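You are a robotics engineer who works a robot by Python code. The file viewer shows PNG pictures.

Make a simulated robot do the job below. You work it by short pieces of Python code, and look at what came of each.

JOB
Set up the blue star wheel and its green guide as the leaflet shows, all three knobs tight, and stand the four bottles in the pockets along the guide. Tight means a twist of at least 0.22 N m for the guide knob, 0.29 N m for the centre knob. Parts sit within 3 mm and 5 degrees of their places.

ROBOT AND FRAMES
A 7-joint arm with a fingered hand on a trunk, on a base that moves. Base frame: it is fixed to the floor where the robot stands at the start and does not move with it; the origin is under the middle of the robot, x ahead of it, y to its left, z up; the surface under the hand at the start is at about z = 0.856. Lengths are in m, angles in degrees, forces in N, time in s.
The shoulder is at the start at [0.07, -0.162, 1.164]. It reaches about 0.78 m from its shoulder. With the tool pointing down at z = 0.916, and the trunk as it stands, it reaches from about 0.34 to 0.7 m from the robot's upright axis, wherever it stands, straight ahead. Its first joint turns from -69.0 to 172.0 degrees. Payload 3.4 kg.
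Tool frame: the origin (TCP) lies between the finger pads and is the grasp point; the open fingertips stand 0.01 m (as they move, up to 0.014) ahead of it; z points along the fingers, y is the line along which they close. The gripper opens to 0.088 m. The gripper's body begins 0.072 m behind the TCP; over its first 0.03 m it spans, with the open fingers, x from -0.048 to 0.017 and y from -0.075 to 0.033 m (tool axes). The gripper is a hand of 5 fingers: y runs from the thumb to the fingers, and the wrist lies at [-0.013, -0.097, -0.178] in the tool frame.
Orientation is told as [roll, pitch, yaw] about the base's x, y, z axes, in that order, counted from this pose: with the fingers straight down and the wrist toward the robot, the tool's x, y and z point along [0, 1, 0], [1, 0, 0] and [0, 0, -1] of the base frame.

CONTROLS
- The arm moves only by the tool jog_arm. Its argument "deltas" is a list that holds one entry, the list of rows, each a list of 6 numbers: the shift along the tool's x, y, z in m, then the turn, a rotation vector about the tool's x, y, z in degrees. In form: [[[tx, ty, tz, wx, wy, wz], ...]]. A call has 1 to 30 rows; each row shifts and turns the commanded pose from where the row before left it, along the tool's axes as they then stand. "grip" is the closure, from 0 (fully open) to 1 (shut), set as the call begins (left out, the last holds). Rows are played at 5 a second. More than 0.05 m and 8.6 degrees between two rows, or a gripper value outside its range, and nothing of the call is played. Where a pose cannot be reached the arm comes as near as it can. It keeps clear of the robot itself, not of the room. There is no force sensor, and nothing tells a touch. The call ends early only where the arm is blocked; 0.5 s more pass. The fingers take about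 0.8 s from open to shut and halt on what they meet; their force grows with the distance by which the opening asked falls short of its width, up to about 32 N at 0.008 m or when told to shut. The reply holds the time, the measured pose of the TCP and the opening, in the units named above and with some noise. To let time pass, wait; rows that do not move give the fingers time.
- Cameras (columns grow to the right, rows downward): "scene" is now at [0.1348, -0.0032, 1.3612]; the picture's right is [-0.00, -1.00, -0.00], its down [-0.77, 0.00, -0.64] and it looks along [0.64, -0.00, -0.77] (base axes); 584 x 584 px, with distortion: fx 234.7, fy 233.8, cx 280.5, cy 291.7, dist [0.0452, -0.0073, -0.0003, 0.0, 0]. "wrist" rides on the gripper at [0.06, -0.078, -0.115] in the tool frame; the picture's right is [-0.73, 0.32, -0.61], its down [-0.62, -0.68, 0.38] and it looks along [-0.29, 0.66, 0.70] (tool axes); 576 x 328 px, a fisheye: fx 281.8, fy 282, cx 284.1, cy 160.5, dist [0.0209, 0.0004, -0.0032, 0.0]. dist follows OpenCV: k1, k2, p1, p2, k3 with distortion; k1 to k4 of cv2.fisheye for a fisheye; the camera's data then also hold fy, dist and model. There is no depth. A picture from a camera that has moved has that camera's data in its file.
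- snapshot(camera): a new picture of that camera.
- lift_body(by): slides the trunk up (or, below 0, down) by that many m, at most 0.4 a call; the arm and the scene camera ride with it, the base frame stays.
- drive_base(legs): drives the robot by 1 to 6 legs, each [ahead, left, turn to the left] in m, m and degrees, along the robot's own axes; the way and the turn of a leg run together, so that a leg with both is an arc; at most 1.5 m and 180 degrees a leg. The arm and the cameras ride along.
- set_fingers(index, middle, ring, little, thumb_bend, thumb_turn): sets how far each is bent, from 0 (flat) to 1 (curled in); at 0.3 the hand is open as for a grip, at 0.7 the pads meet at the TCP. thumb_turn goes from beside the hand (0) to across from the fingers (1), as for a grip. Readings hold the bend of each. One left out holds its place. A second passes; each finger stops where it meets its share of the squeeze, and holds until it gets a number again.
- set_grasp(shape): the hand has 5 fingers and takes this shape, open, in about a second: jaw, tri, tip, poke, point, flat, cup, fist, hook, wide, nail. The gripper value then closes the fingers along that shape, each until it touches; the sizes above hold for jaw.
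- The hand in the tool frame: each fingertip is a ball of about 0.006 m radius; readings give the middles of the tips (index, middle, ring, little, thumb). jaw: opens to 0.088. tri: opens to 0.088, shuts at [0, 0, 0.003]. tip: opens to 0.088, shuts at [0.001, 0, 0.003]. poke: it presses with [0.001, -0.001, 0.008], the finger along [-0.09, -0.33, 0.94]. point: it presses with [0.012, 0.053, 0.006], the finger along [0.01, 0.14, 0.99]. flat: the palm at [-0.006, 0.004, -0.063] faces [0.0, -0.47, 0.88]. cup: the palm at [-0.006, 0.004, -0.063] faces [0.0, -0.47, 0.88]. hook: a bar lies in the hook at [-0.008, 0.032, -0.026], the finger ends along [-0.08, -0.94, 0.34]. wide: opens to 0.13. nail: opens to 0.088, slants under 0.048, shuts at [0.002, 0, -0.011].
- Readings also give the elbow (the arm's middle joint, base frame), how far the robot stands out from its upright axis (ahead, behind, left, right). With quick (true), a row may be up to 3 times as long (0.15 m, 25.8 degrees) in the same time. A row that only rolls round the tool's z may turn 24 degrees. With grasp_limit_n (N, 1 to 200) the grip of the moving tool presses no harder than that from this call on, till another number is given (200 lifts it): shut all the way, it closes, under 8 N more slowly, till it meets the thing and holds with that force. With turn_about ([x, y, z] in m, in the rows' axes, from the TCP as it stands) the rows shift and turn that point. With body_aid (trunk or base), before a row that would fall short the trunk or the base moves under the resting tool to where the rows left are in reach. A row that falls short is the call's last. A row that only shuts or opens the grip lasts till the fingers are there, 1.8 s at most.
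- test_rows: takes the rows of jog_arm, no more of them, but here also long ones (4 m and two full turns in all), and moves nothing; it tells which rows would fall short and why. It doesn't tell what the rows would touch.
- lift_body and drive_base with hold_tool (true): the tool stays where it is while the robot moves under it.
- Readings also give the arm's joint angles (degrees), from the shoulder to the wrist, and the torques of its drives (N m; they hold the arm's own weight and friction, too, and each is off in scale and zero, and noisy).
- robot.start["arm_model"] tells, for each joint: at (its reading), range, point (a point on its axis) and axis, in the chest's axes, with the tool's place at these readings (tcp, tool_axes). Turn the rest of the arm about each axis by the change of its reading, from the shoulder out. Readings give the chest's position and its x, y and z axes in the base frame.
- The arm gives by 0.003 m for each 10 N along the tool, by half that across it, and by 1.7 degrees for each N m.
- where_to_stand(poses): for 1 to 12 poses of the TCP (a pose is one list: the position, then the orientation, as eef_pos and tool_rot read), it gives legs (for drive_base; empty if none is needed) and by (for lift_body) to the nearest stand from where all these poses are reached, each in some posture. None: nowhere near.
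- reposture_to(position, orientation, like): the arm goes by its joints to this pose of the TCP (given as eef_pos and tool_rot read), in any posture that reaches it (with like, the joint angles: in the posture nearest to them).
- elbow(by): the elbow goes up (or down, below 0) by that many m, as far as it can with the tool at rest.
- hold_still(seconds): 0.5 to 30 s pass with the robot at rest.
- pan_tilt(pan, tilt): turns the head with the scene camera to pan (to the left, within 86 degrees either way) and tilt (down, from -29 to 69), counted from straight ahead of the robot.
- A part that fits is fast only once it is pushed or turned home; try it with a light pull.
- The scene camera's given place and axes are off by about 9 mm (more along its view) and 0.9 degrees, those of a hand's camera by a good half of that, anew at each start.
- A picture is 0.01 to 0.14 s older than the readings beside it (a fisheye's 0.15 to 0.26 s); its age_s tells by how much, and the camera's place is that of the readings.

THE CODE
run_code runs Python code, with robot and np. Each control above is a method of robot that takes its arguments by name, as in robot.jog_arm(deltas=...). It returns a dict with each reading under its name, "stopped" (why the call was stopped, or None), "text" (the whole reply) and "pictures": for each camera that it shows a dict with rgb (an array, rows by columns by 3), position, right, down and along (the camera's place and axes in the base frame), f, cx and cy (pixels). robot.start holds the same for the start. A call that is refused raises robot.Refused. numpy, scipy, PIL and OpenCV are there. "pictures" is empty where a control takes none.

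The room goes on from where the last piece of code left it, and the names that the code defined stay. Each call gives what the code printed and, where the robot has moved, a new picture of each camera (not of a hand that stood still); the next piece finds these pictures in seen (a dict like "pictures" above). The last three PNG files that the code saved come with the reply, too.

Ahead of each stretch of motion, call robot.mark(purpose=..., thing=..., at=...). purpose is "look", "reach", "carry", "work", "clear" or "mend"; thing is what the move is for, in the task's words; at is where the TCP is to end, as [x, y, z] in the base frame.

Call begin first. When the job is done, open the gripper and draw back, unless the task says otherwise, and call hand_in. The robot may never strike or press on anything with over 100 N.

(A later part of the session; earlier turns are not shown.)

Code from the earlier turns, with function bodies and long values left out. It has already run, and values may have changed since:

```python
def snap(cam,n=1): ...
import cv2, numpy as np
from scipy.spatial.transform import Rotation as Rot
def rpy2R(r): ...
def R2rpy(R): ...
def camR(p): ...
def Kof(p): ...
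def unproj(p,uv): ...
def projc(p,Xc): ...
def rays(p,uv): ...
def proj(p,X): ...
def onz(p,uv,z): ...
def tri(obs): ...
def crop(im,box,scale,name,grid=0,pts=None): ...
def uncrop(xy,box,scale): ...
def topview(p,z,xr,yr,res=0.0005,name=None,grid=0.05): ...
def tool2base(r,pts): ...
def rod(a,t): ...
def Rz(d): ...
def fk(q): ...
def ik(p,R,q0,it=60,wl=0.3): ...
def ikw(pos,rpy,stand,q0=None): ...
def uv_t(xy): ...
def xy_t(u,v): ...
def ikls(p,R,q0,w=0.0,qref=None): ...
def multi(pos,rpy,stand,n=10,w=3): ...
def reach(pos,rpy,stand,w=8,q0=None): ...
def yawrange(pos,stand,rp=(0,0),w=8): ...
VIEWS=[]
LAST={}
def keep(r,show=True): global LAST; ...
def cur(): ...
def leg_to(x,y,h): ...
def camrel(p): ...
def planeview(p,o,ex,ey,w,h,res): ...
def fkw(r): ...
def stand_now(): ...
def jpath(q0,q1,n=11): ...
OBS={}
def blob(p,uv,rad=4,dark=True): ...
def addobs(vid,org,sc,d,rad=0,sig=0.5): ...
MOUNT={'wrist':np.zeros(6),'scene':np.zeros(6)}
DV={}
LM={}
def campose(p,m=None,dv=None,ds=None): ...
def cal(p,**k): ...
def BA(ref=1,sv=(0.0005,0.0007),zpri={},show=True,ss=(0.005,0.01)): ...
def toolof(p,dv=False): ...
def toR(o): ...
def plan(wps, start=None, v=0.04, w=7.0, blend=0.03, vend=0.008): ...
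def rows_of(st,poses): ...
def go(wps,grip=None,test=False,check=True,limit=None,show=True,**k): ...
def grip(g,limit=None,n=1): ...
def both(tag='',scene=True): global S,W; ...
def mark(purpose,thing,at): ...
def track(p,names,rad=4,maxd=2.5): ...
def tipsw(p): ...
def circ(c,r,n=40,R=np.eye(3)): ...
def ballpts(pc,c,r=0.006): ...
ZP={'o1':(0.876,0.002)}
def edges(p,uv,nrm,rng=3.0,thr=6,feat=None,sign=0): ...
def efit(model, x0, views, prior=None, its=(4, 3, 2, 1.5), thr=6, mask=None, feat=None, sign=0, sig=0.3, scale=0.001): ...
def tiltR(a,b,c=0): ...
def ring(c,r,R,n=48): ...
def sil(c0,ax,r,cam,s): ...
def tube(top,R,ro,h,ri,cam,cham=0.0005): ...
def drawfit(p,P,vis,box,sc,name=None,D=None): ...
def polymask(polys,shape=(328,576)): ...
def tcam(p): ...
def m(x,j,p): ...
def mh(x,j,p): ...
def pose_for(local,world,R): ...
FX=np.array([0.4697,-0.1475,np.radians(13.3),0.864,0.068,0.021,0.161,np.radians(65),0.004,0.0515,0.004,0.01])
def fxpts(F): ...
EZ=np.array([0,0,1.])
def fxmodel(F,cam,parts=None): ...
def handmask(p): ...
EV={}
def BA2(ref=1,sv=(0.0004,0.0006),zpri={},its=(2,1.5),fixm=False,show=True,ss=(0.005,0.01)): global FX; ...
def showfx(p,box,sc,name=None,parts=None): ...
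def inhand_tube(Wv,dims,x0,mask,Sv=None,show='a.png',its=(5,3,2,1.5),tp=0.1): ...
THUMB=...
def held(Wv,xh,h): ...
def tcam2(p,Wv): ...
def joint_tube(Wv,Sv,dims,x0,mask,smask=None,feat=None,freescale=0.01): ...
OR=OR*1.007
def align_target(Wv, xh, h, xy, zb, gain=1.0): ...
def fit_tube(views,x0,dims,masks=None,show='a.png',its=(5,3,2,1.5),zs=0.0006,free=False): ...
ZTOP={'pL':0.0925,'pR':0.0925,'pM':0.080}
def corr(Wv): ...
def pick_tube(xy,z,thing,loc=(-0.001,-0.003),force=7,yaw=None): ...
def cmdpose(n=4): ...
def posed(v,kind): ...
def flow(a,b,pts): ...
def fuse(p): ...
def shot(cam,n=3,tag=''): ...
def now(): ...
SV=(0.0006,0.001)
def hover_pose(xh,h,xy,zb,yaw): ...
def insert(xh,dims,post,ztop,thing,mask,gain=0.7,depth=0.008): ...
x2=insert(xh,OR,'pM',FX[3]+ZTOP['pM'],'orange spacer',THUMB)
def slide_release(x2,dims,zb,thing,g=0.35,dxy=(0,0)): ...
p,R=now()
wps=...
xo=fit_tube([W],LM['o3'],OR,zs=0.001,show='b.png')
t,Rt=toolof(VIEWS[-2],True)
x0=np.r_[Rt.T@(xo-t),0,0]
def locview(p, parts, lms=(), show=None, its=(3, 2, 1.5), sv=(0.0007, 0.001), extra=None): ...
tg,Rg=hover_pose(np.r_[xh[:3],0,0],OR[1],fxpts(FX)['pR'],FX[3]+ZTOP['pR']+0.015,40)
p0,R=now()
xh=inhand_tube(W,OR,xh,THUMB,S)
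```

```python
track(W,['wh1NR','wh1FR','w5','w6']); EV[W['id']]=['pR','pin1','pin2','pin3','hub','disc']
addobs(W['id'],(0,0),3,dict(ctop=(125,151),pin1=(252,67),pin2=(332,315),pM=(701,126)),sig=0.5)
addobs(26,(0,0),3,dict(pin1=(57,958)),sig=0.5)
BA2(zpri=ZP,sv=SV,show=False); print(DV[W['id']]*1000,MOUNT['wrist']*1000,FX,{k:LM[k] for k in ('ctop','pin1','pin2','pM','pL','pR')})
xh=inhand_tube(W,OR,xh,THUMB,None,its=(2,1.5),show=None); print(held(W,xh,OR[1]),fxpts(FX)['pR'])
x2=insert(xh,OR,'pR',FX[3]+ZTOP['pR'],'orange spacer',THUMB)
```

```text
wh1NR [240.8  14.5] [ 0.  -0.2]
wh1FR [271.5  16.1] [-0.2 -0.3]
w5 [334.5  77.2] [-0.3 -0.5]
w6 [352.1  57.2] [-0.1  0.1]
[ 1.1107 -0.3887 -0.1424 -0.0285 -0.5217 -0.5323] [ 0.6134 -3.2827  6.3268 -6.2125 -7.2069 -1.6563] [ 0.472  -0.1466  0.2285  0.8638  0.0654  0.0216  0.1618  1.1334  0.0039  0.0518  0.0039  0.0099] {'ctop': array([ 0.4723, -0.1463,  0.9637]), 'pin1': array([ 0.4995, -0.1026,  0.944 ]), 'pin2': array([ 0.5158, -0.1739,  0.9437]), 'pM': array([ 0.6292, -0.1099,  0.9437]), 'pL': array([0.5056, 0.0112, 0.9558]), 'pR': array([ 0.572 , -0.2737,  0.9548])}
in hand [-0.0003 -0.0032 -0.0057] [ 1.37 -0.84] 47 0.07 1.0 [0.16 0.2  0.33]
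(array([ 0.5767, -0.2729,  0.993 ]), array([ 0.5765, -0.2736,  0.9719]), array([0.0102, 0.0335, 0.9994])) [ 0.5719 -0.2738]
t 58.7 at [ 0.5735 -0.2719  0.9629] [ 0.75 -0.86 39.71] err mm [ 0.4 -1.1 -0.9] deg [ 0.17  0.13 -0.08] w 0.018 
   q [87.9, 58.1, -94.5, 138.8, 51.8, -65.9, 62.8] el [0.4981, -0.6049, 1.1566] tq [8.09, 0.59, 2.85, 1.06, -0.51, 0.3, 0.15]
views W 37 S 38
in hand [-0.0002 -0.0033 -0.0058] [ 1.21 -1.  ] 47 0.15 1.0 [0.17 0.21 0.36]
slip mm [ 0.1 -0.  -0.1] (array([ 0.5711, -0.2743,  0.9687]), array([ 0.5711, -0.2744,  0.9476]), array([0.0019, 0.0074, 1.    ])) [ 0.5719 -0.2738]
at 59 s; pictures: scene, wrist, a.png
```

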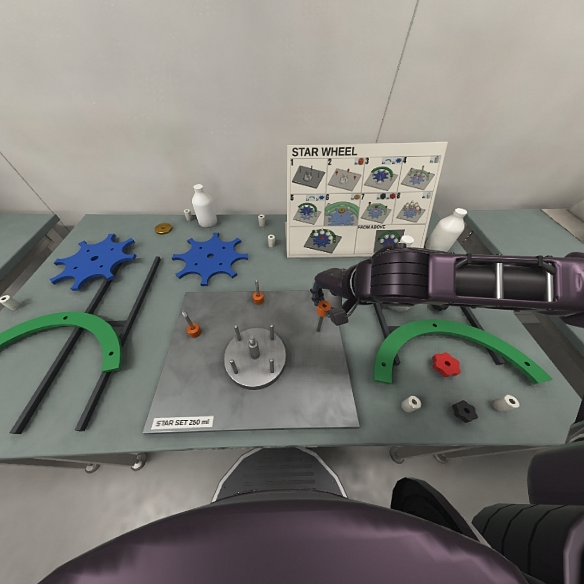

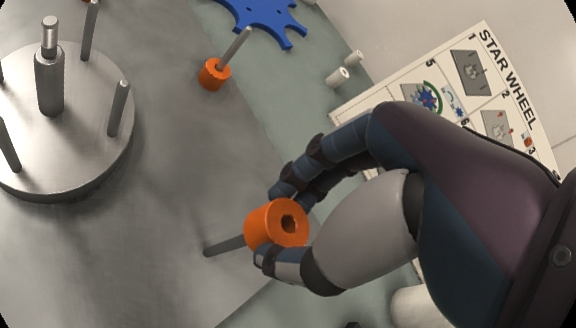

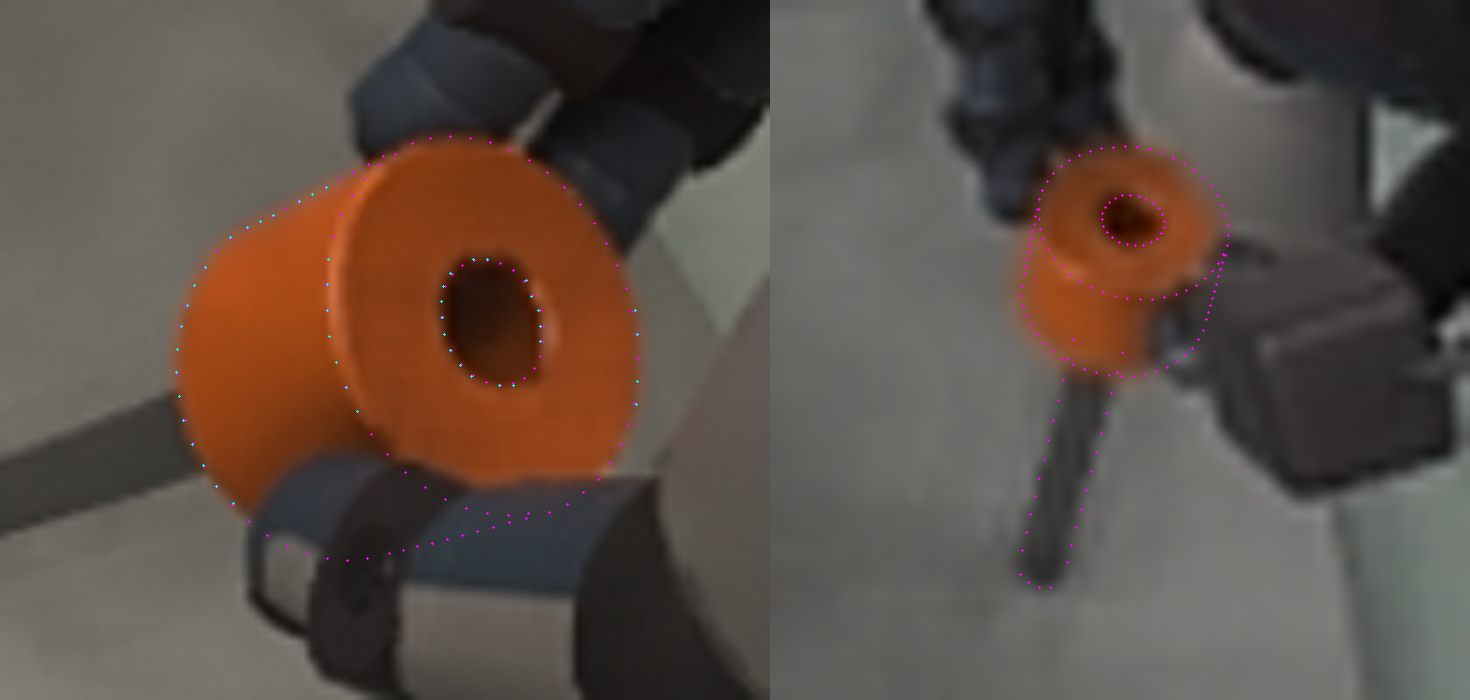

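```python
slide_release(x2,OR,0.879,'orange spacer')
lib9=r'''
# guide: frame at the arc's centre, x through the middle hole, z=0 top face. G: rin,rout,half angle,thickness,hole rad,hole ang,hole r
G=np.array([0.144,0.180,np.radians(77),0.010,0.1618,np.radians(65),0.0045])
def prism(top,tan,nrm,th,c,R,cam):
    P=c+top@R.T; T=tan@R.T; N=nrm@R.T; v=((cam-P)*N).sum(1)>0.15*np.linalg.norm(cam-P,axis=1)
    return np.vstack([P,P-th*R[:,2]]),np.vstack([T,T]),np.r_[np.ones(len(P),bool),v]
def arc(c,r,a): 
    u=np.c_[np.cos(a),np.sin(a),0*a]; return np.r_[c,0]+r*u,np.c_[-np.sin(a),np.cos(a),0*a],u
def gholes(g=None):
    g=G if g is None else g; return np.array([[g[4]*np.cos(a),g[4]*np.sin(a),0] for a in (g[5],0,-g[5])])
def guide(c,R,cam,g=None):
    g=G if g is None else g; a=np.linspace(-1,1,60)*(g[2]-0.02); Ps=[];Ts=[];Ns=[]
    P,T,u=arc([0,0],g[1],a); Ps+=[P];Ts+=[T];Ns+=[u]
    P,T,u=arc([0,0],g[0],a); Ps+=[P];Ts+=[-T];Ns+=[-u]
    for s in (1,-1):
        e=np.array([np.cos(s*g[2]),np.sin(s*g[2]),0]); Ps+=[np.outer(np.linspace(g[0]+0.003,g[1]-0.003,8),e)]; Ts+=[np.tile(-s*e,(8,1))]; Ns+=[np.tile(s*np.array([-e[1],e[0],0]),(8,1))]
    P,T,v=prism(np.vstack(Ps),np.vstack(Ts),np.vstack(Ns),g[3],c,R,cam)
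    for h in gholes(g):
        P2,T2,_=ring(c+R@h,g[6],R,14); P=np.vstack([P,P2]); T=np.vstack([T,T2]); v=np.r_[v,np.ones(14,bool)]
    return P,T,v
# wheel: outer R, pocket circle, pocket r, thickness, pin circle, pin hole r, bore r ; x through a pin hole and a tooth
WHL=np.array([0.112,0.108,0.032,0.010,0.0518,0.0045,0.0105])
def wholes(w=None):
    w=WHL if w is None else w; return np.array([[w[4]*np.cos(a),w[4]*np.sin(a),0] for a in np.radians([0,90,180,270])]+[[0,0,0]])
def wheel(c,R,cam,w=None):
    w=WHL if w is None else w; Ps=[];Ts=[];Ns=[]
    b=np.arccos((w[1]**2+w[2]**2-w[0]**2)/(2*w[1]*w[2])); d=np.pi/8-np.arccos((w[0]**2+w[1]**2-w[2]**2)/(2*w[0]*w[1]))
    for k in range(8):
        a0=np.pi/4*k+np.pi/8; P,T,u=arc(w[1]*np.array([np.cos(a0),np.sin(a0)]),w[2],a0+np.pi+np.linspace(-1,1,16)*(b-0.07)); Ps+=[P];Ts+=[-T];Ns+=[-u]
        P,T,u=arc([0,0],w[0],np.pi/4*k+np.linspace(-0.7,0.7,4)*d); Ps+=[P];Ts+=[T];Ns+=[u]
    P,T,v=prism(np.vstack(Ps),np.vstack(Ts),np.vstack(Ns),w[3],c,R,cam)
    n=len(P)//2
    # bottom edges hidden behind the top face
    L=(P[n:]-c)@R; cl=(cam-c)@R
    for f in (0.5,1.0):
        X=L+(cl-L)*(f*w[3]/(cl[2]+w[3])); rr=np.hypot(X[:,0],X[:,1]); an=np.arctan2(X[:,1],X[:,0]); a0=np.floor(an/(np.pi/4))*np.pi/4+np.pi/8
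        v[n:]&=~((rr<w[0]-1e-4)&(np.hypot(X[:,0]-w[1]*np.cos(a0),X[:,1]-w[1]*np.sin(a0))>w[2]+1e-4))
    for i,h in enumerate(wholes(w)):
        m=12 if i<4 else 20; P2,T2,_=ring(c+R@h,w[5] if i<4 else w[6],R,m); P=np.vstack([P,P2]); T=np.vstack([T,T2]); v=np.r_[v,np.ones(m,bool)]
    return P,T,v
def poseR(x): return tiltR(x[3],x[4],x[5])
def rigid(A,B):
    a=A.mean(0); b=B.mean(0); R=Rot.align_vectors(B-b,A-a)[0].as_matrix(); return b-R@a,R
def x6(c,R):
    z=R[:,2]; t=np.cross(EZ,z); s=np.linalg.norm(t); t=t/(s+1e-12)*np.arctan2(s,z[2]); Q=Rot.from_rotvec(t).as_matrix().T@R
    return np.r_[c,t[:2],np.arctan2(Q[1,0],Q[0,0])]
def hm(v): return handmask(v) if v['cam']=='wrist' else None
'''
open('lib9.py','w').write(lib9); exec(lib9)
PW1=x6(*rigid(wholes()[:4],np.array([LM[k] for k in ('wh1FR','wh1FL','wh1NL','wh1NR')])))
vs=[cal(VIEWS[i]) for i in (26,6,32,35,28)]
def mw(x,j,p): return wheel(x[:3],poseR(x),p['position'],x[6:])
x,info=efit(mw,np.r_[PW1,WHL],vs[:4],its=(6,4,3,2,1.5),mask=[hm(v) for v in vs],thr=10); print(x[:3],np.degrees(x[3:6]),x[6:],info['n'],info['med'],(info['sd']*1000).round(2))
PW1=x[:6]; WHL=x[6:].copy()
P,T,v=mw(x,0,vs[0]); drawfit(vs[0],P,v,(140,0,320,160),6,'a.png',D=info['D'][0])
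PG1=x6(*rigid(gholes(),np.array([LM[k] for k in ('gRL','gRM','gRR')])))
vs=[cal(VIEWS[i]) for i in (4,31,32,0)]
def mg(x,j,p): return guide(x[:3],poseR(x),p['position'],x[6:])
x,info=efit(mg,np.r_[PG1,G],vs,its=(6,4,3,2,1.5),mask=[hm(v) for v in vs],thr=10); print(x[:3],np.degrees(x[3:6]),x[6:],np.degrees(x[[8,11]]),info['n'],info['med'],(info['sd']*1000).round(2))
PG1=x[:6]; G=x[6:].copy()
P,T,v=mg(x,2,vs[2]); drawfit(vs[2],P,v,(360,300,570,400),6,'b.png',D=info['D'][2])
P,T,v=mg(x,1,vs[1]); drawfit(vs[1],P,v,(0,0,320,190),4,'c.png',D=info['D'][1])
```

```text
grip 0.35 w 0.0593 tips [[0.0074, 0.0338, 0.0038], [-0.0075, 0.0352, 0.0044], [-0.0208, -0.0053, -0.0475], [-0.0314, -0.0061, -0.0533], [-0.0005, -0.0359, 0.0028]] bend [0.44, 0.43, 0.96, 0.97, 0.43, 0.99] None
views W 39 S 38
[0.7673 0.0837 0.8615] [  0.053   -0.0634 -31.8858] [0.1155 0.1098 0.0347 0.0097 0.0519 0.0042 0.0102] 853 0.08021081203846515 [0.11 0.11 0.12 0.68 0.68 0.56 0.09 0.11 0.08 0.08 0.1  0.07 0.1 ]
[ 0.4803 -0.5745  0.8765] [-0.1763  0.0919 13.0186] [0.1443 0.1777 1.3681 0.0099 0.1607 1.1388 0.0043] [78.3848 65.249 ] 406 0.0752510167804504 [0.21 0.18 0.27 1.4  1.73 0.8  0.23 0.23 1.97 0.1  0.23 1.65 0.06]
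at 62 s; pictures: scene, wrist, a.png, b.png, c.png
```

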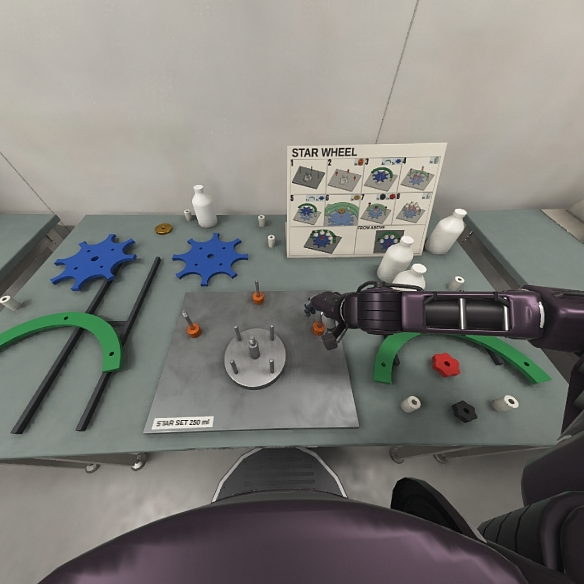

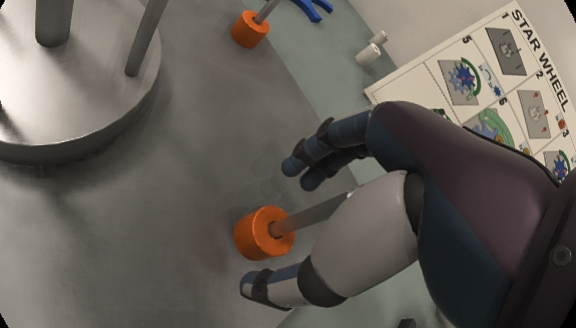

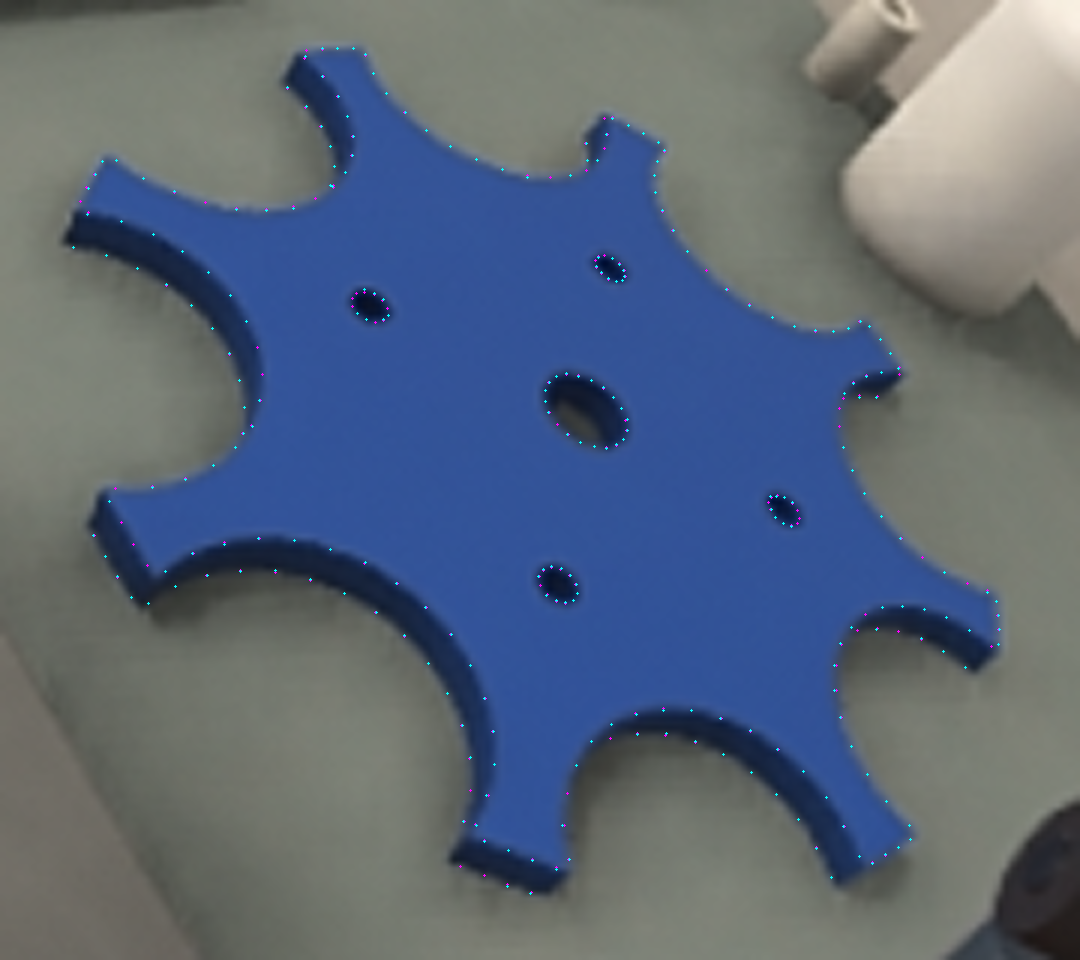

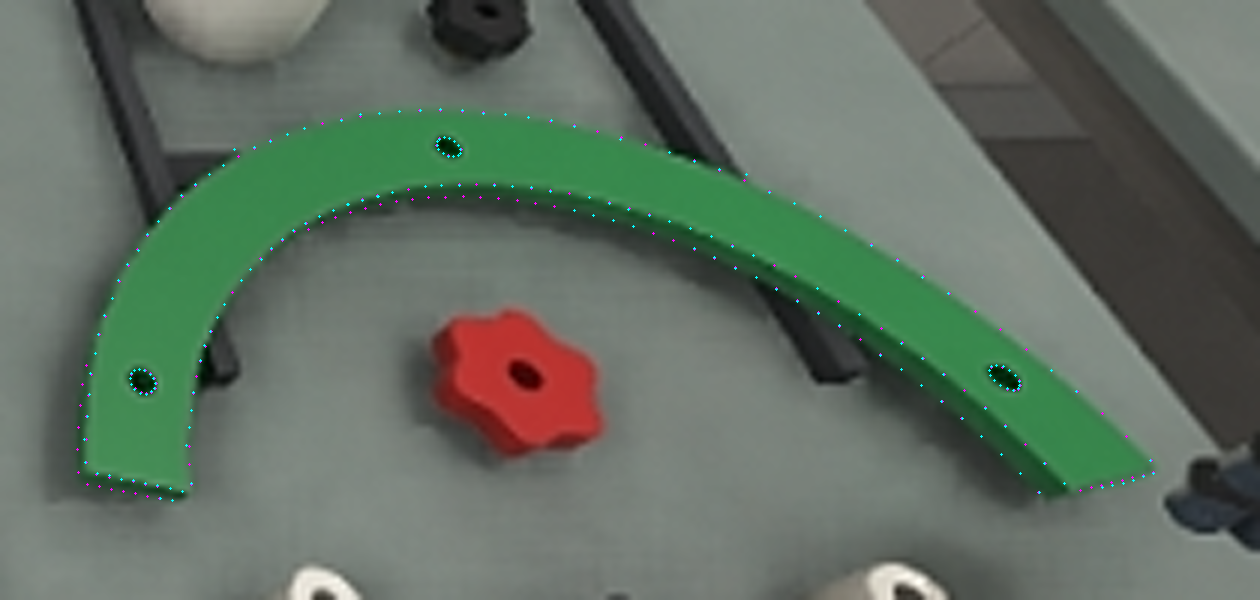

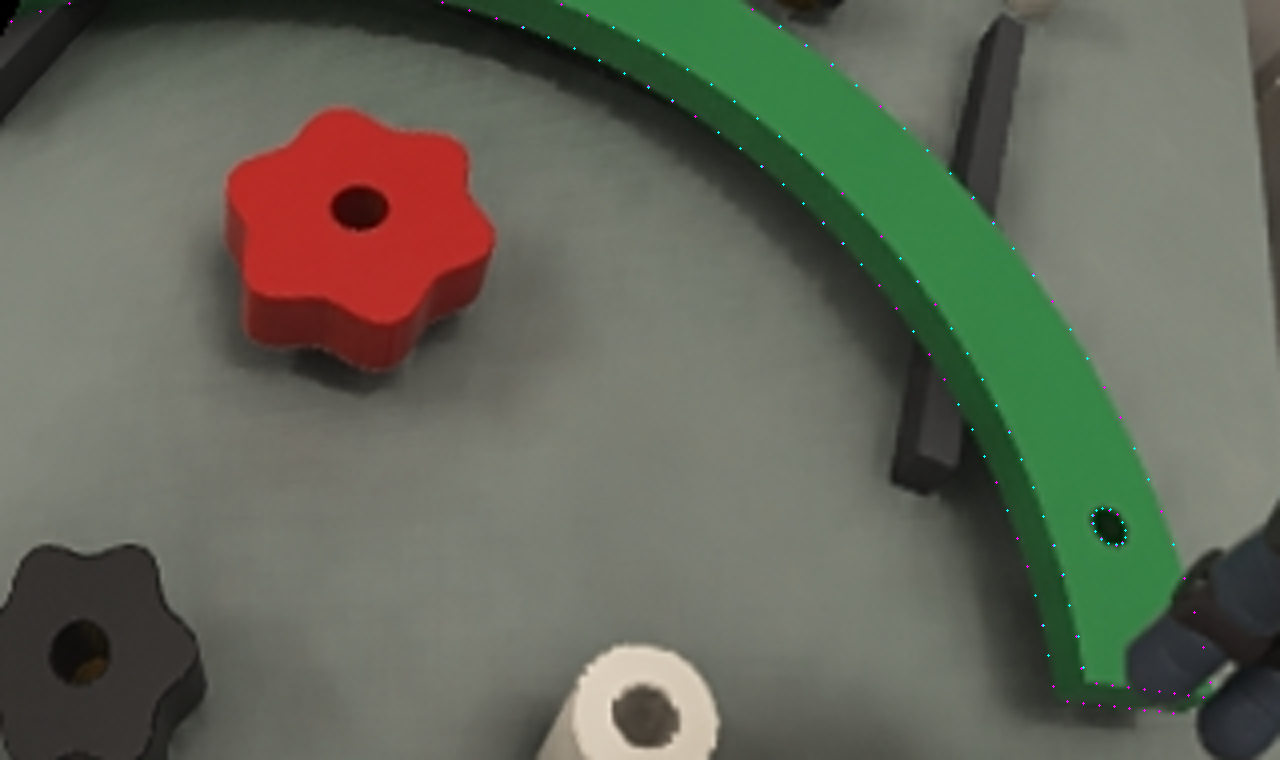

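```python
print(LM['b1'],LM['b2'])
gm=PG1[:3]+poseR(PG1)@gholes()[1]; print(gm)
p,R=now(); Rg=rpy2R((0,0,13)); tg=np.r_[gm[:2],0.925]
wps=[(p+[0,0,0.10],R),([0.585,-0.42,1.03],(0,0,25)),(tg+[-0.02,-0.005,0.09],Rg),(tg,Rg)]
mark('reach','green guide',tg); go(wps,v=0.045); both('hover_g1')
crop(W['rgb'],(0,0,400,328),3,'a.png',grid=20,pts=proj(cal(W),np.array(list(LM.values()))))
```

```text
[ 0.8056 -0.4539  0.984 ] [ 0.7066 -0.468   0.9849]
[ 0.6369 -0.5383  0.8761]
t 64.7 at [ 0.6391 -0.5387  0.925 ] [ 0.26  0.26 13.38] err mm [ 2.1 -0.5 -0. ] deg [0.19 0.31 0.38] w 0.0593 
   q [83.3, 94.5, -96.7, 119.7, 62.6, -46.1, 36.2] el [0.3327, -0.7133, 1.1591] tq [3.85, 0.8, 3.28, 0.43, -0.19, 0.62, 0.03]
views W 40 S 41
at 65 s; pictures: scene, wrist, a.png
```

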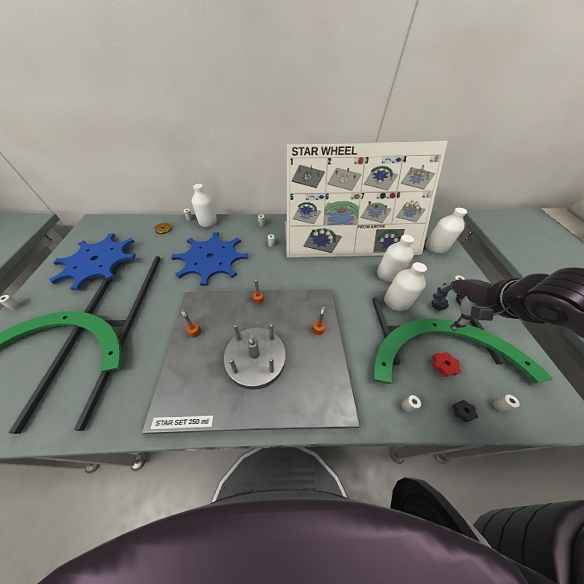

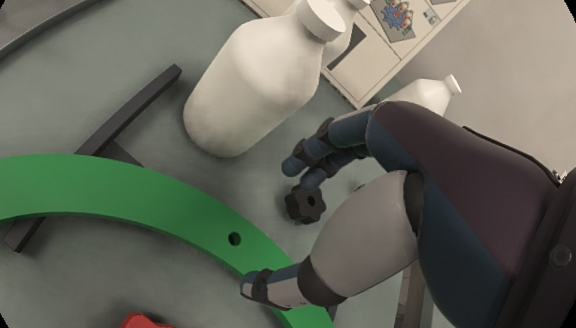

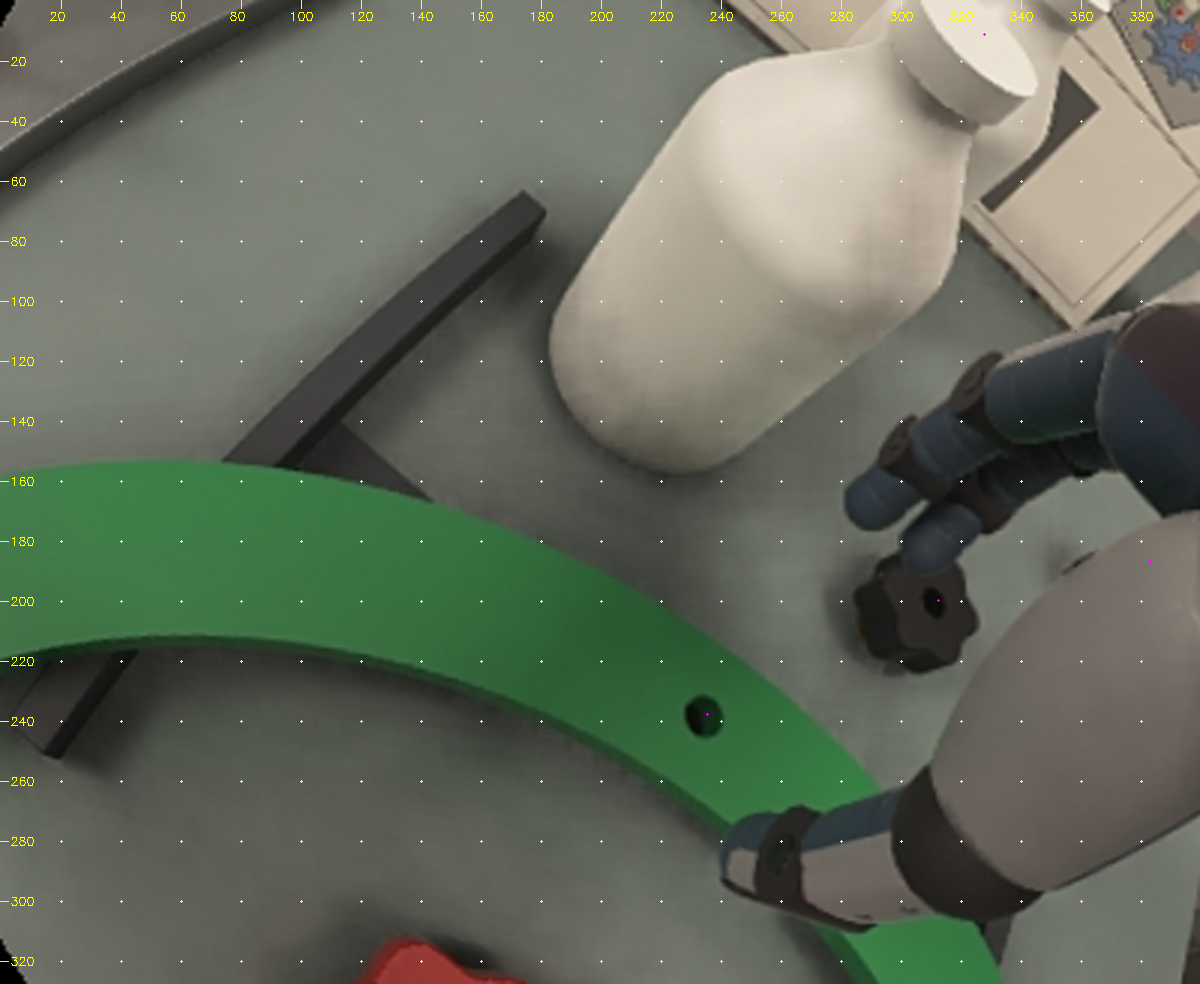

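```python
def fit_part(model,x0,views,dims=None,its=(4,3,2,1.5),pri=None,masks=None,thr=10,fxparts=None,sv=(0.0007,0.001),setdv=True,dsig=0.001):
    n=len(views); nd=0 if dims is None else len(dims); x0=np.array(x0,float)
    d0=[DV.get(v['id'],np.zeros(6)).copy() for v in views]
    def m(x,j,_):
        q=cal(views[j],dv=x[6+nd+6*j:12+nd+6*j]); P,T,v=model(x[:3],poseR(x),q['position'],x[6:6+nd] if nd else None)
        if fxparts is not None and fxparts[j]:
            P2,T2,v2=fxparts[j](q['position']) if callable(fxparts[j]) else fxmodel(FX,q['position'],fxparts[j]); P=np.vstack([P,P2]); T=np.vstack([T,T2]); v=np.r_[v,v2]
        return P,T,v,q
    def prior(x):
        o=[(x[6+nd:].reshape(-1,6)/np.array([np.repeat(sv if v['cam']=='wrist' else (0.0003,0.0005),3) for v in views])).ravel()]
        if nd: o.append((x[6:6+nd]-dims)/dsig)
        if pri is not None: o.append(pri(x))
        return np.concatenate(o)
    x,info=efit(m,np.r_[x0,dims if nd else [],np.ravel(d0)],views,prior=prior,its=its,thr=thr,mask=masks if masks is not None else [hm(v) for v in views],sig=0.4)
    if setdv:
        for j,v in enumerate(views): DV[v['id']]=x[6+nd+6*j:12+nd+6*j]
    print('pose',x[:3],np.degrees(x[3:6]).round(2),x[6:6+nd],[int(d[2].sum()) for d in info['D']],'med %.2f inl %.2f'%(info['med'],info['inl']),'sd',(info['sd'][:6]*np.r_[[1000]*3,[57.3]*3]).round(2),'dv',(x[6+nd:].reshape(-1,6)[:,:3]*1000).round(1).tolist())
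    def show(j,box,sc,name=None):
        P,T,v,q=m(x,j,None); return drawfit(q,P,v,box,sc,name,D=info['D'][j])
    return x[:6+nd],show
x,sh=fit_part(guide,PG1,[W,S,VIEWS[4],VIEWS[31],VIEWS[0],VIEWS[1]],dims=G,dsig=np.array([.001,.001,.02,.001,.001,.01,.001]),fxparts=[None,['pin1','pin2','pin3','pin4','hub','disc'],['pM','pR'],None,['pL','pM','pR','pin1','pin2','pin3','pin4','hub','disc'],['pL','pM','pR','pin1','pin2','pin3','pin4','hub','disc']])
sh(0,(0,130,340,328),4,'a.png'); PG1=x[:6]; G1=x[6:]; print(np.degrees(G1[[2,5]]))
H=PG1[:3]+gholes(G1)@poseR(PG1).T; print(H,np.linalg.norm(H[0]-H[2]),np.linalg.norm(H[0]-H[1]),np.linalg.norm(fxpts(FX)['pL']-fxpts(FX)['pR']),np.linalg.norm(fxpts(FX)['pL']-fxpts(FX)['pM']))
```

```text
pose [ 0.4803 -0.5745  0.8762] [-0.17  0.06 12.98] [0.1442 0.1776 1.3689 0.0099 0.1607 1.1384 0.0044] [55, 378, 155, 85, 311, 446] med 0.08 inl 0.98 sd [0.31 0.35 0.41 0.08 0.11 0.05] dv [[0.2, -0.2, 1.0], [-0.0, -0.1, -0.1], [-0.4, 0.7, 0.1], [0.1, -0.3, -0.4], [-0.2, -0.3, -0.5], [-0.1, 0.2, 0.3]]
[78.4324 65.2228]
[[ 0.5132 -0.4171  0.8757]
 [ 0.637  -0.5384  0.8759]
 [ 0.5787 -0.7016  0.8765]] 0.29190222838782764 0.1732675989819865 0.29304175002214117 0.17366662857242168
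at 65 s; pictures: a.png
```

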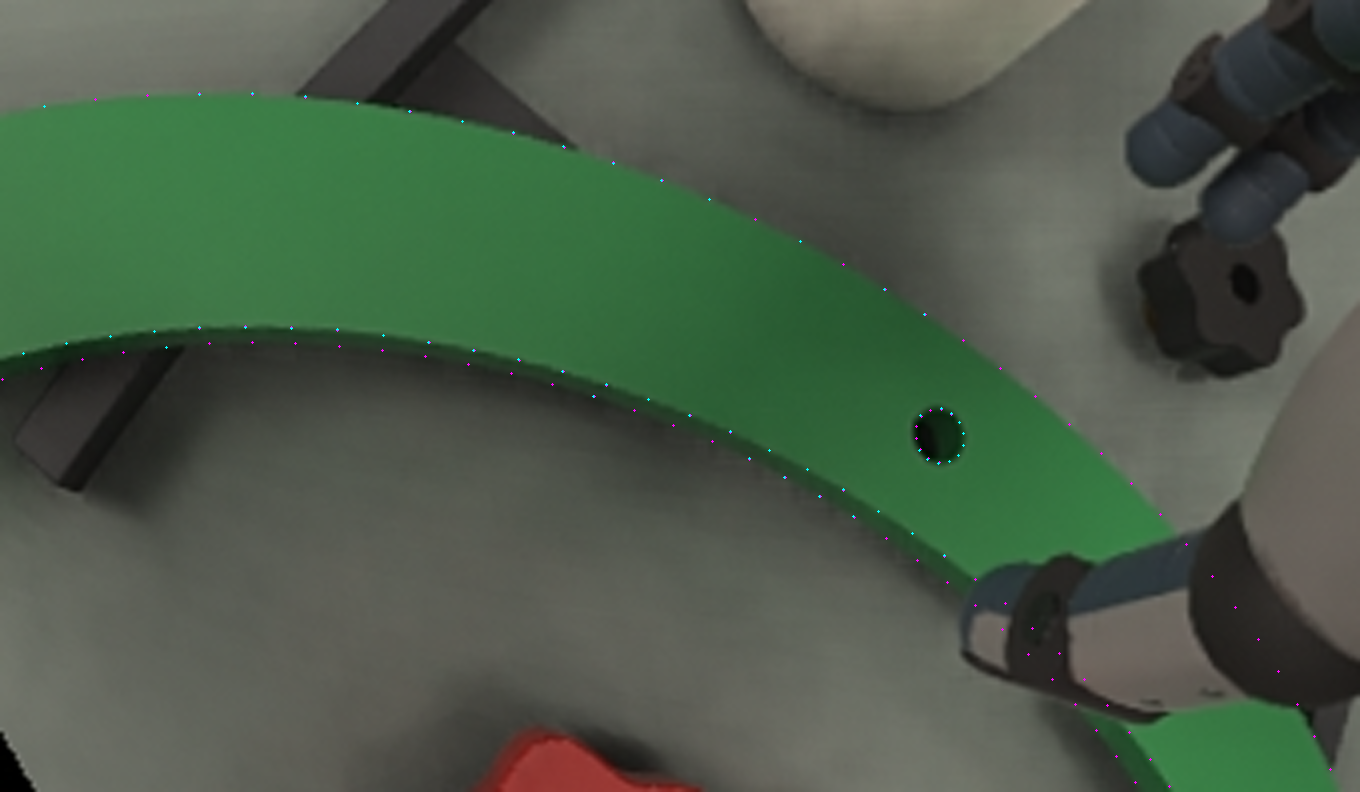

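```python
G=np.array([0.1449,0.1784,1.368,0.010,FX[6],FX[7],0.0044])
Rg=rpy2R((0,0,13)); tg=np.r_[H[1,:2],0.8735]-Rg@np.array([0,-0.002,0])+corr(W)
mark('reach','green guide',tg); go([(tg+[0,0,0.03],Rg),(tg,Rg)],v=0.02,blend=0.01); both('at_g1')
def local(Wv,x):
    t,Rt=toolof(Wv,True); return Rt.T@(x[:3]-t),Rt.T@poseR(x)
x,sh=fit_part(guide,PG1,[W,S],fxparts=[None,['pin1','pin2','pin3','pin4','hub','disc']],pri=lambda x:np.r_[(x[:3]-PG1[:3])/0.001,(x[3:6]-PG1[3:6])/0.003])
c,R=local(W,x); print('middle hole in tool',c+R@gholes()[1],LAST['fingertips']); sh(0,(0,100,400,328),3,'a.png')
```

```text
t 66.1 at [ 0.6375 -0.5391  0.8732] [-0.22 -0.19 12.83] err mm [-1.2 -1.4  0.8] deg [-0.18 -0.23 -0.17] w 0.0593 
   q [77.3, 91.7, -102.0, 117.2, 50.2, -37.7, 46.1] el [0.3478, -0.7058, 1.157] tq [3.96, 2.33, 2.91, 0.67, -0.35, 0.56, 0.1]
views W 42 S 43
pose [ 0.4803 -0.5753  0.8755] [-0.07  0.08 13.  ] [] [36, 384] med 0.08 inl 0.96 sd [0.39 0.28 0.59 0.09 0.12 0.07] dv [[1.1, -0.5, 0.6], [0.0, -0.0, -0.0]]
middle hole in tool [ 0.0009 -0.0005 -0.0014] [[0.0074, 0.0338, 0.0038], [-0.0075, 0.0352, 0.0044], [-0.0215, -0.0049, -0.0478], [-0.03, -0.0068, -0.0518], [-0.0005, -0.0359, 0.0028]]
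at 66 s; pictures: scene, wrist, a.png
```

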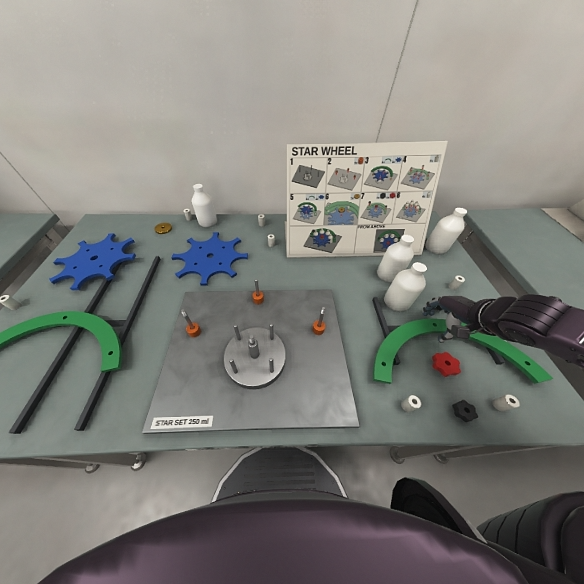

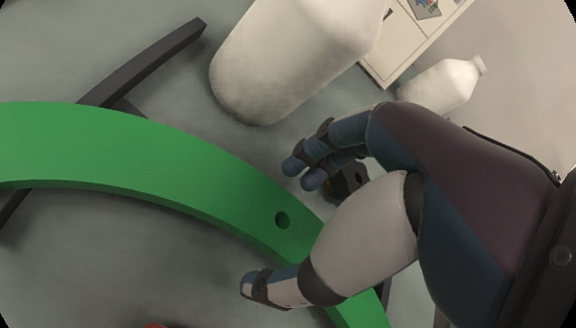

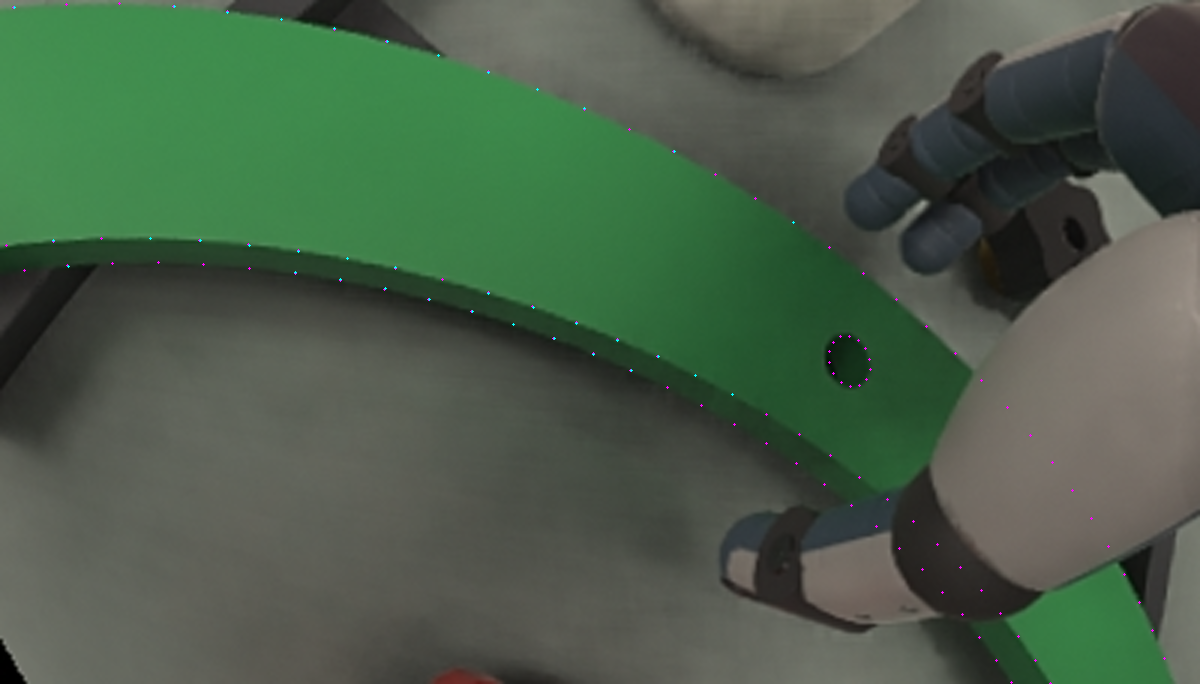

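```python
def handmask(p):
    ft=np.array(p['r']['fingertips']); q=tcam(p); uv=proj(q,ft)
    m=np.zeros((328,576),np.uint8)
    cv2.fillPoly(m,[np.array([(296,262),(312,240),(335,200),(368,170),(362,135),(372,102),(400,95),(576,160),(576,328),(380,300),(345,308),(310,305)],np.int32)],1)
    for i,base,w in ((0,(375,118),30),(1,(380,145),28),(2,(385,160),26),(4,(325,275),38)):
        cv2.line(m,tuple(int(a) for a in np.clip(uv[i],-500,1000)),base,1,w)
    return m>0
mark('reach','green guide',now()[0]); grip(1.0,20); both('g1_gripped',False)
p,R=now(); tg=p+[0,0,0.025]; mark('carry','green guide',tg); go([(tg,R)],v=0.015); both('g1_lift')
def to_world(Wv,c,R):
    t,Rt=toolof(Wv,True); return x6(t+Rt@c,Rt@R)
HUB=['pin1','pin2','pin3','pin4','hub','disc']
x,sh=fit_part(guide,to_world(W,c,R:=local(VIEWS[42],x)[1]),[W,S],fxparts=[None,HUB],its=(10,7,5,3,2,1.5))
sh(0,(0,60,400,328),3,'a.png'); sh(1,(360,290,570,400),6,'b.png'); print(LAST['fingertips'])
cL,RL=local(W,x); print('middle hole in tool',cL+RL@gholes()[1],x[:3]+gholes()@poseR(x).T)
```

```text
grip 1.0 w 0.0273 tips [[0.007, 0.0169, 0.0035], [-0.0067, 0.0165, 0.003], [-0.0211, -0.0048, -0.0486], [-0.0307, -0.0074, -0.0534], [0.0002, -0.0231, 0.0023]] bend [0.6, 0.6, 0.96, 0.97, 0.56, 1.0] None
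views W 44 S 43
t 68.9 at [ 0.6374 -0.5385  0.8984] [-0.18 -0.31 12.79] err mm [-0.1  0.7  0.2] deg [ 0.06 -0.11 -0.03] w 0.0231 
   q [79.0, 93.4, -98.7, 119.2, 55.2, -41.6, 42.2] el [0.3352, -0.7104, 1.158] tq [4.3, 1.59, 3.4, 0.62, -0.33, 0.67, 0.13]
views W 45 S 46
pose [ 0.4766 -0.5719  0.8985] [ 0.92 -0.8  12.08] [] [55, 381] med 0.09 inl 0.97 sd [0.38 0.28 0.63 0.09 0.16 0.06] dv [[0.5, 0.1, -0.1], [-0.0, -0.1, -0.0]]
[[0.007, 0.0169, 0.0035], [-0.0082, 0.0168, 0.0033], [-0.0208, -0.0048, -0.053], [-0.0296, -0.0058, -0.0578], [0.0011, -0.0214, 0.0028]]
middle hole in tool [ 0.0011 -0.003  -0.0031] [[ 0.5129 -0.4143  0.9016]
 [ 0.6347 -0.5381  0.9013]
 [ 0.5743 -0.7009  0.8978]]
at 69 s; pictures: scene, wrist, a.png, b.png
```

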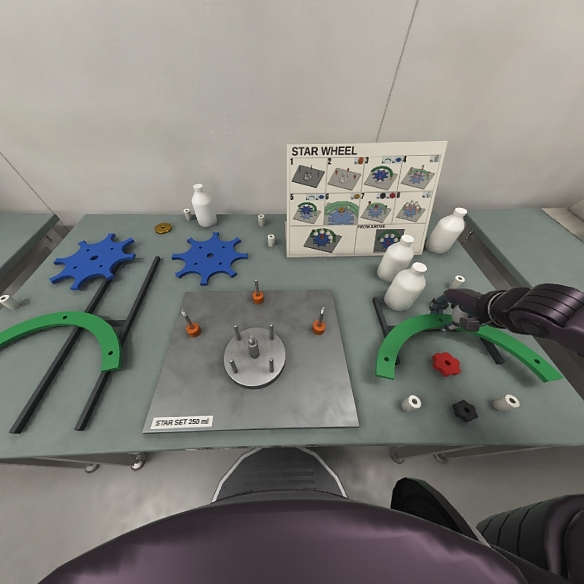

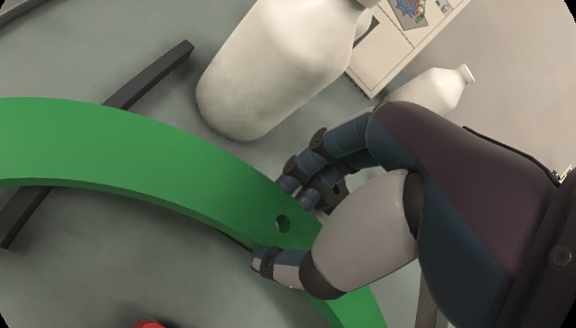

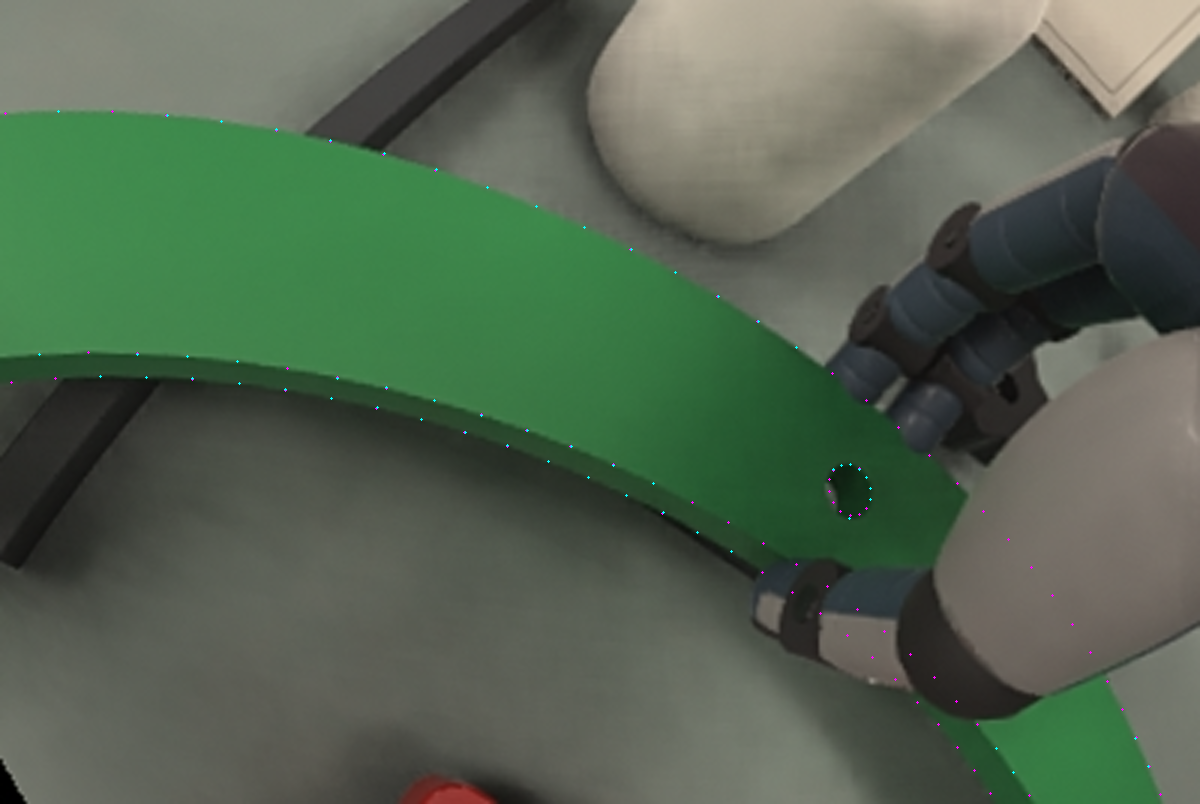

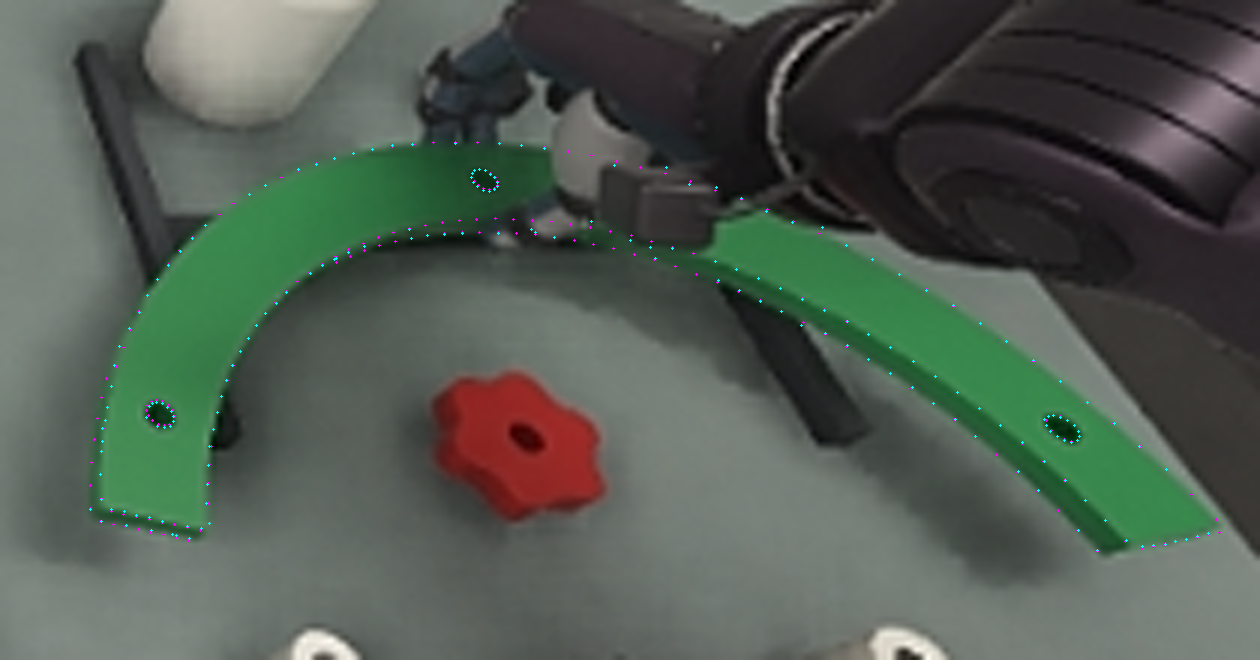

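```python
def tool_for(cL,RL,c,R):
    Rt=R@RL.T; return np.asarray(c)-Rt@cL,Rt
tg,Rg=tool_for(cL,RL,np.r_[FX[:2],0.980],Rz(np.degrees(FX[2]))); print(tg,R2rpy(Rg))
p,R=now(); mark('carry','green guide',tg)
go([(p+[-0.015,-0.003,0.125],R),(tg+[0,0,0.045],Rg),(tg,Rg)],v=0.035); both('g1_hover')
def postmodel(zlo,zhi,parts=('pL','pM','pR'),also=None):
    def f(cam):
        d=fxpts(FX); Ps=[];Ts=[];Vs=[]
        for k in parts:
            P,T=sil(np.r_[d[k],0],EZ,FX[8],cam,np.linspace(zlo,zhi,10)); Ps+=[P];Ts+=[T];Vs+=[np.ones(len(P),bool)]
        if also: P,T,v=fxmodel(FX,cam,also); Ps+=[P];Ts+=[T];Vs+=[v]
        return np.vstack(Ps),np.vstack(Ts),np.concatenate(Vs)
    return f
x,sh=fit_part(guide,to_world(W,cL,RL),[W,S],fxparts=[postmodel(0.888,0.935,('pM',)),postmodel(0.888,0.93,('pL',),HUB)],its=(8,5,3,2,1.5))
sh(0,(0,0,400,328),3,'a.png'); sh(1,(140,220,380,400),5,'b.png'); print(LAST['fingertips'])
def gerr(x):
    H=x[:3]+(gholes()-[0,0,0.01])@poseR(x).T; d=fxpts(FX)
    for h,k in zip(H,('pL','pM','pR')): print(k,'off mm',((h[:2]-d[k])*1000).round(2),'bottom z %.4f'%h[2])
gerr(x); cL,RL=local(W,x); print('middle hole in tool',cL+RL@gholes()[1])
```

```text
[ 0.6327 -0.1104  0.9769] [-0.9549  0.6849 13.8116]
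t 73.5 at [ 0.6337 -0.1094  0.9741] [-0.9   1.13 13.67] err mm [ 1.   1.  -2.9] deg [-0.05  0.44 -0.15] w 0.0224 
   q [108.9, 12.8, -114.9, 105.1, 64.9, -68.8, 100.1] el [0.555, -0.3833, 1.2566] tq [12.71, 1.21, 3.19, -1.12, -0.58, 0.03, 0.14]
views W 47 S 48
pose [ 0.4739 -0.1465  0.977 ] [-1.16  0.19 12.91] [] [68, 407] med 0.09 inl 0.98 sd [0.23 0.28 0.39 0.14 0.13 0.09] dv [[0.8, -0.2, -1.5], [-0.1, -0.1, 0.1]]
[[0.0055, 0.0173, 0.0033], [-0.0082, 0.0168, 0.0033], [-0.0211, -0.002, -0.0549], [-0.0311, -0.0054, -0.0591], [-0.0001, -0.0224, 0.0025]]
pL off mm [ 2.31 -0.16] bottom z 0.9637
pM off mm [ 1.94 -0.52] bottom z 0.9658
pR off mm [ 1.44 -0.31] bottom z 0.9693
middle hole in tool [ 0.0007 -0.0029 -0.0028]
at 73 s; pictures: scene, wrist, a.png, b.png
```

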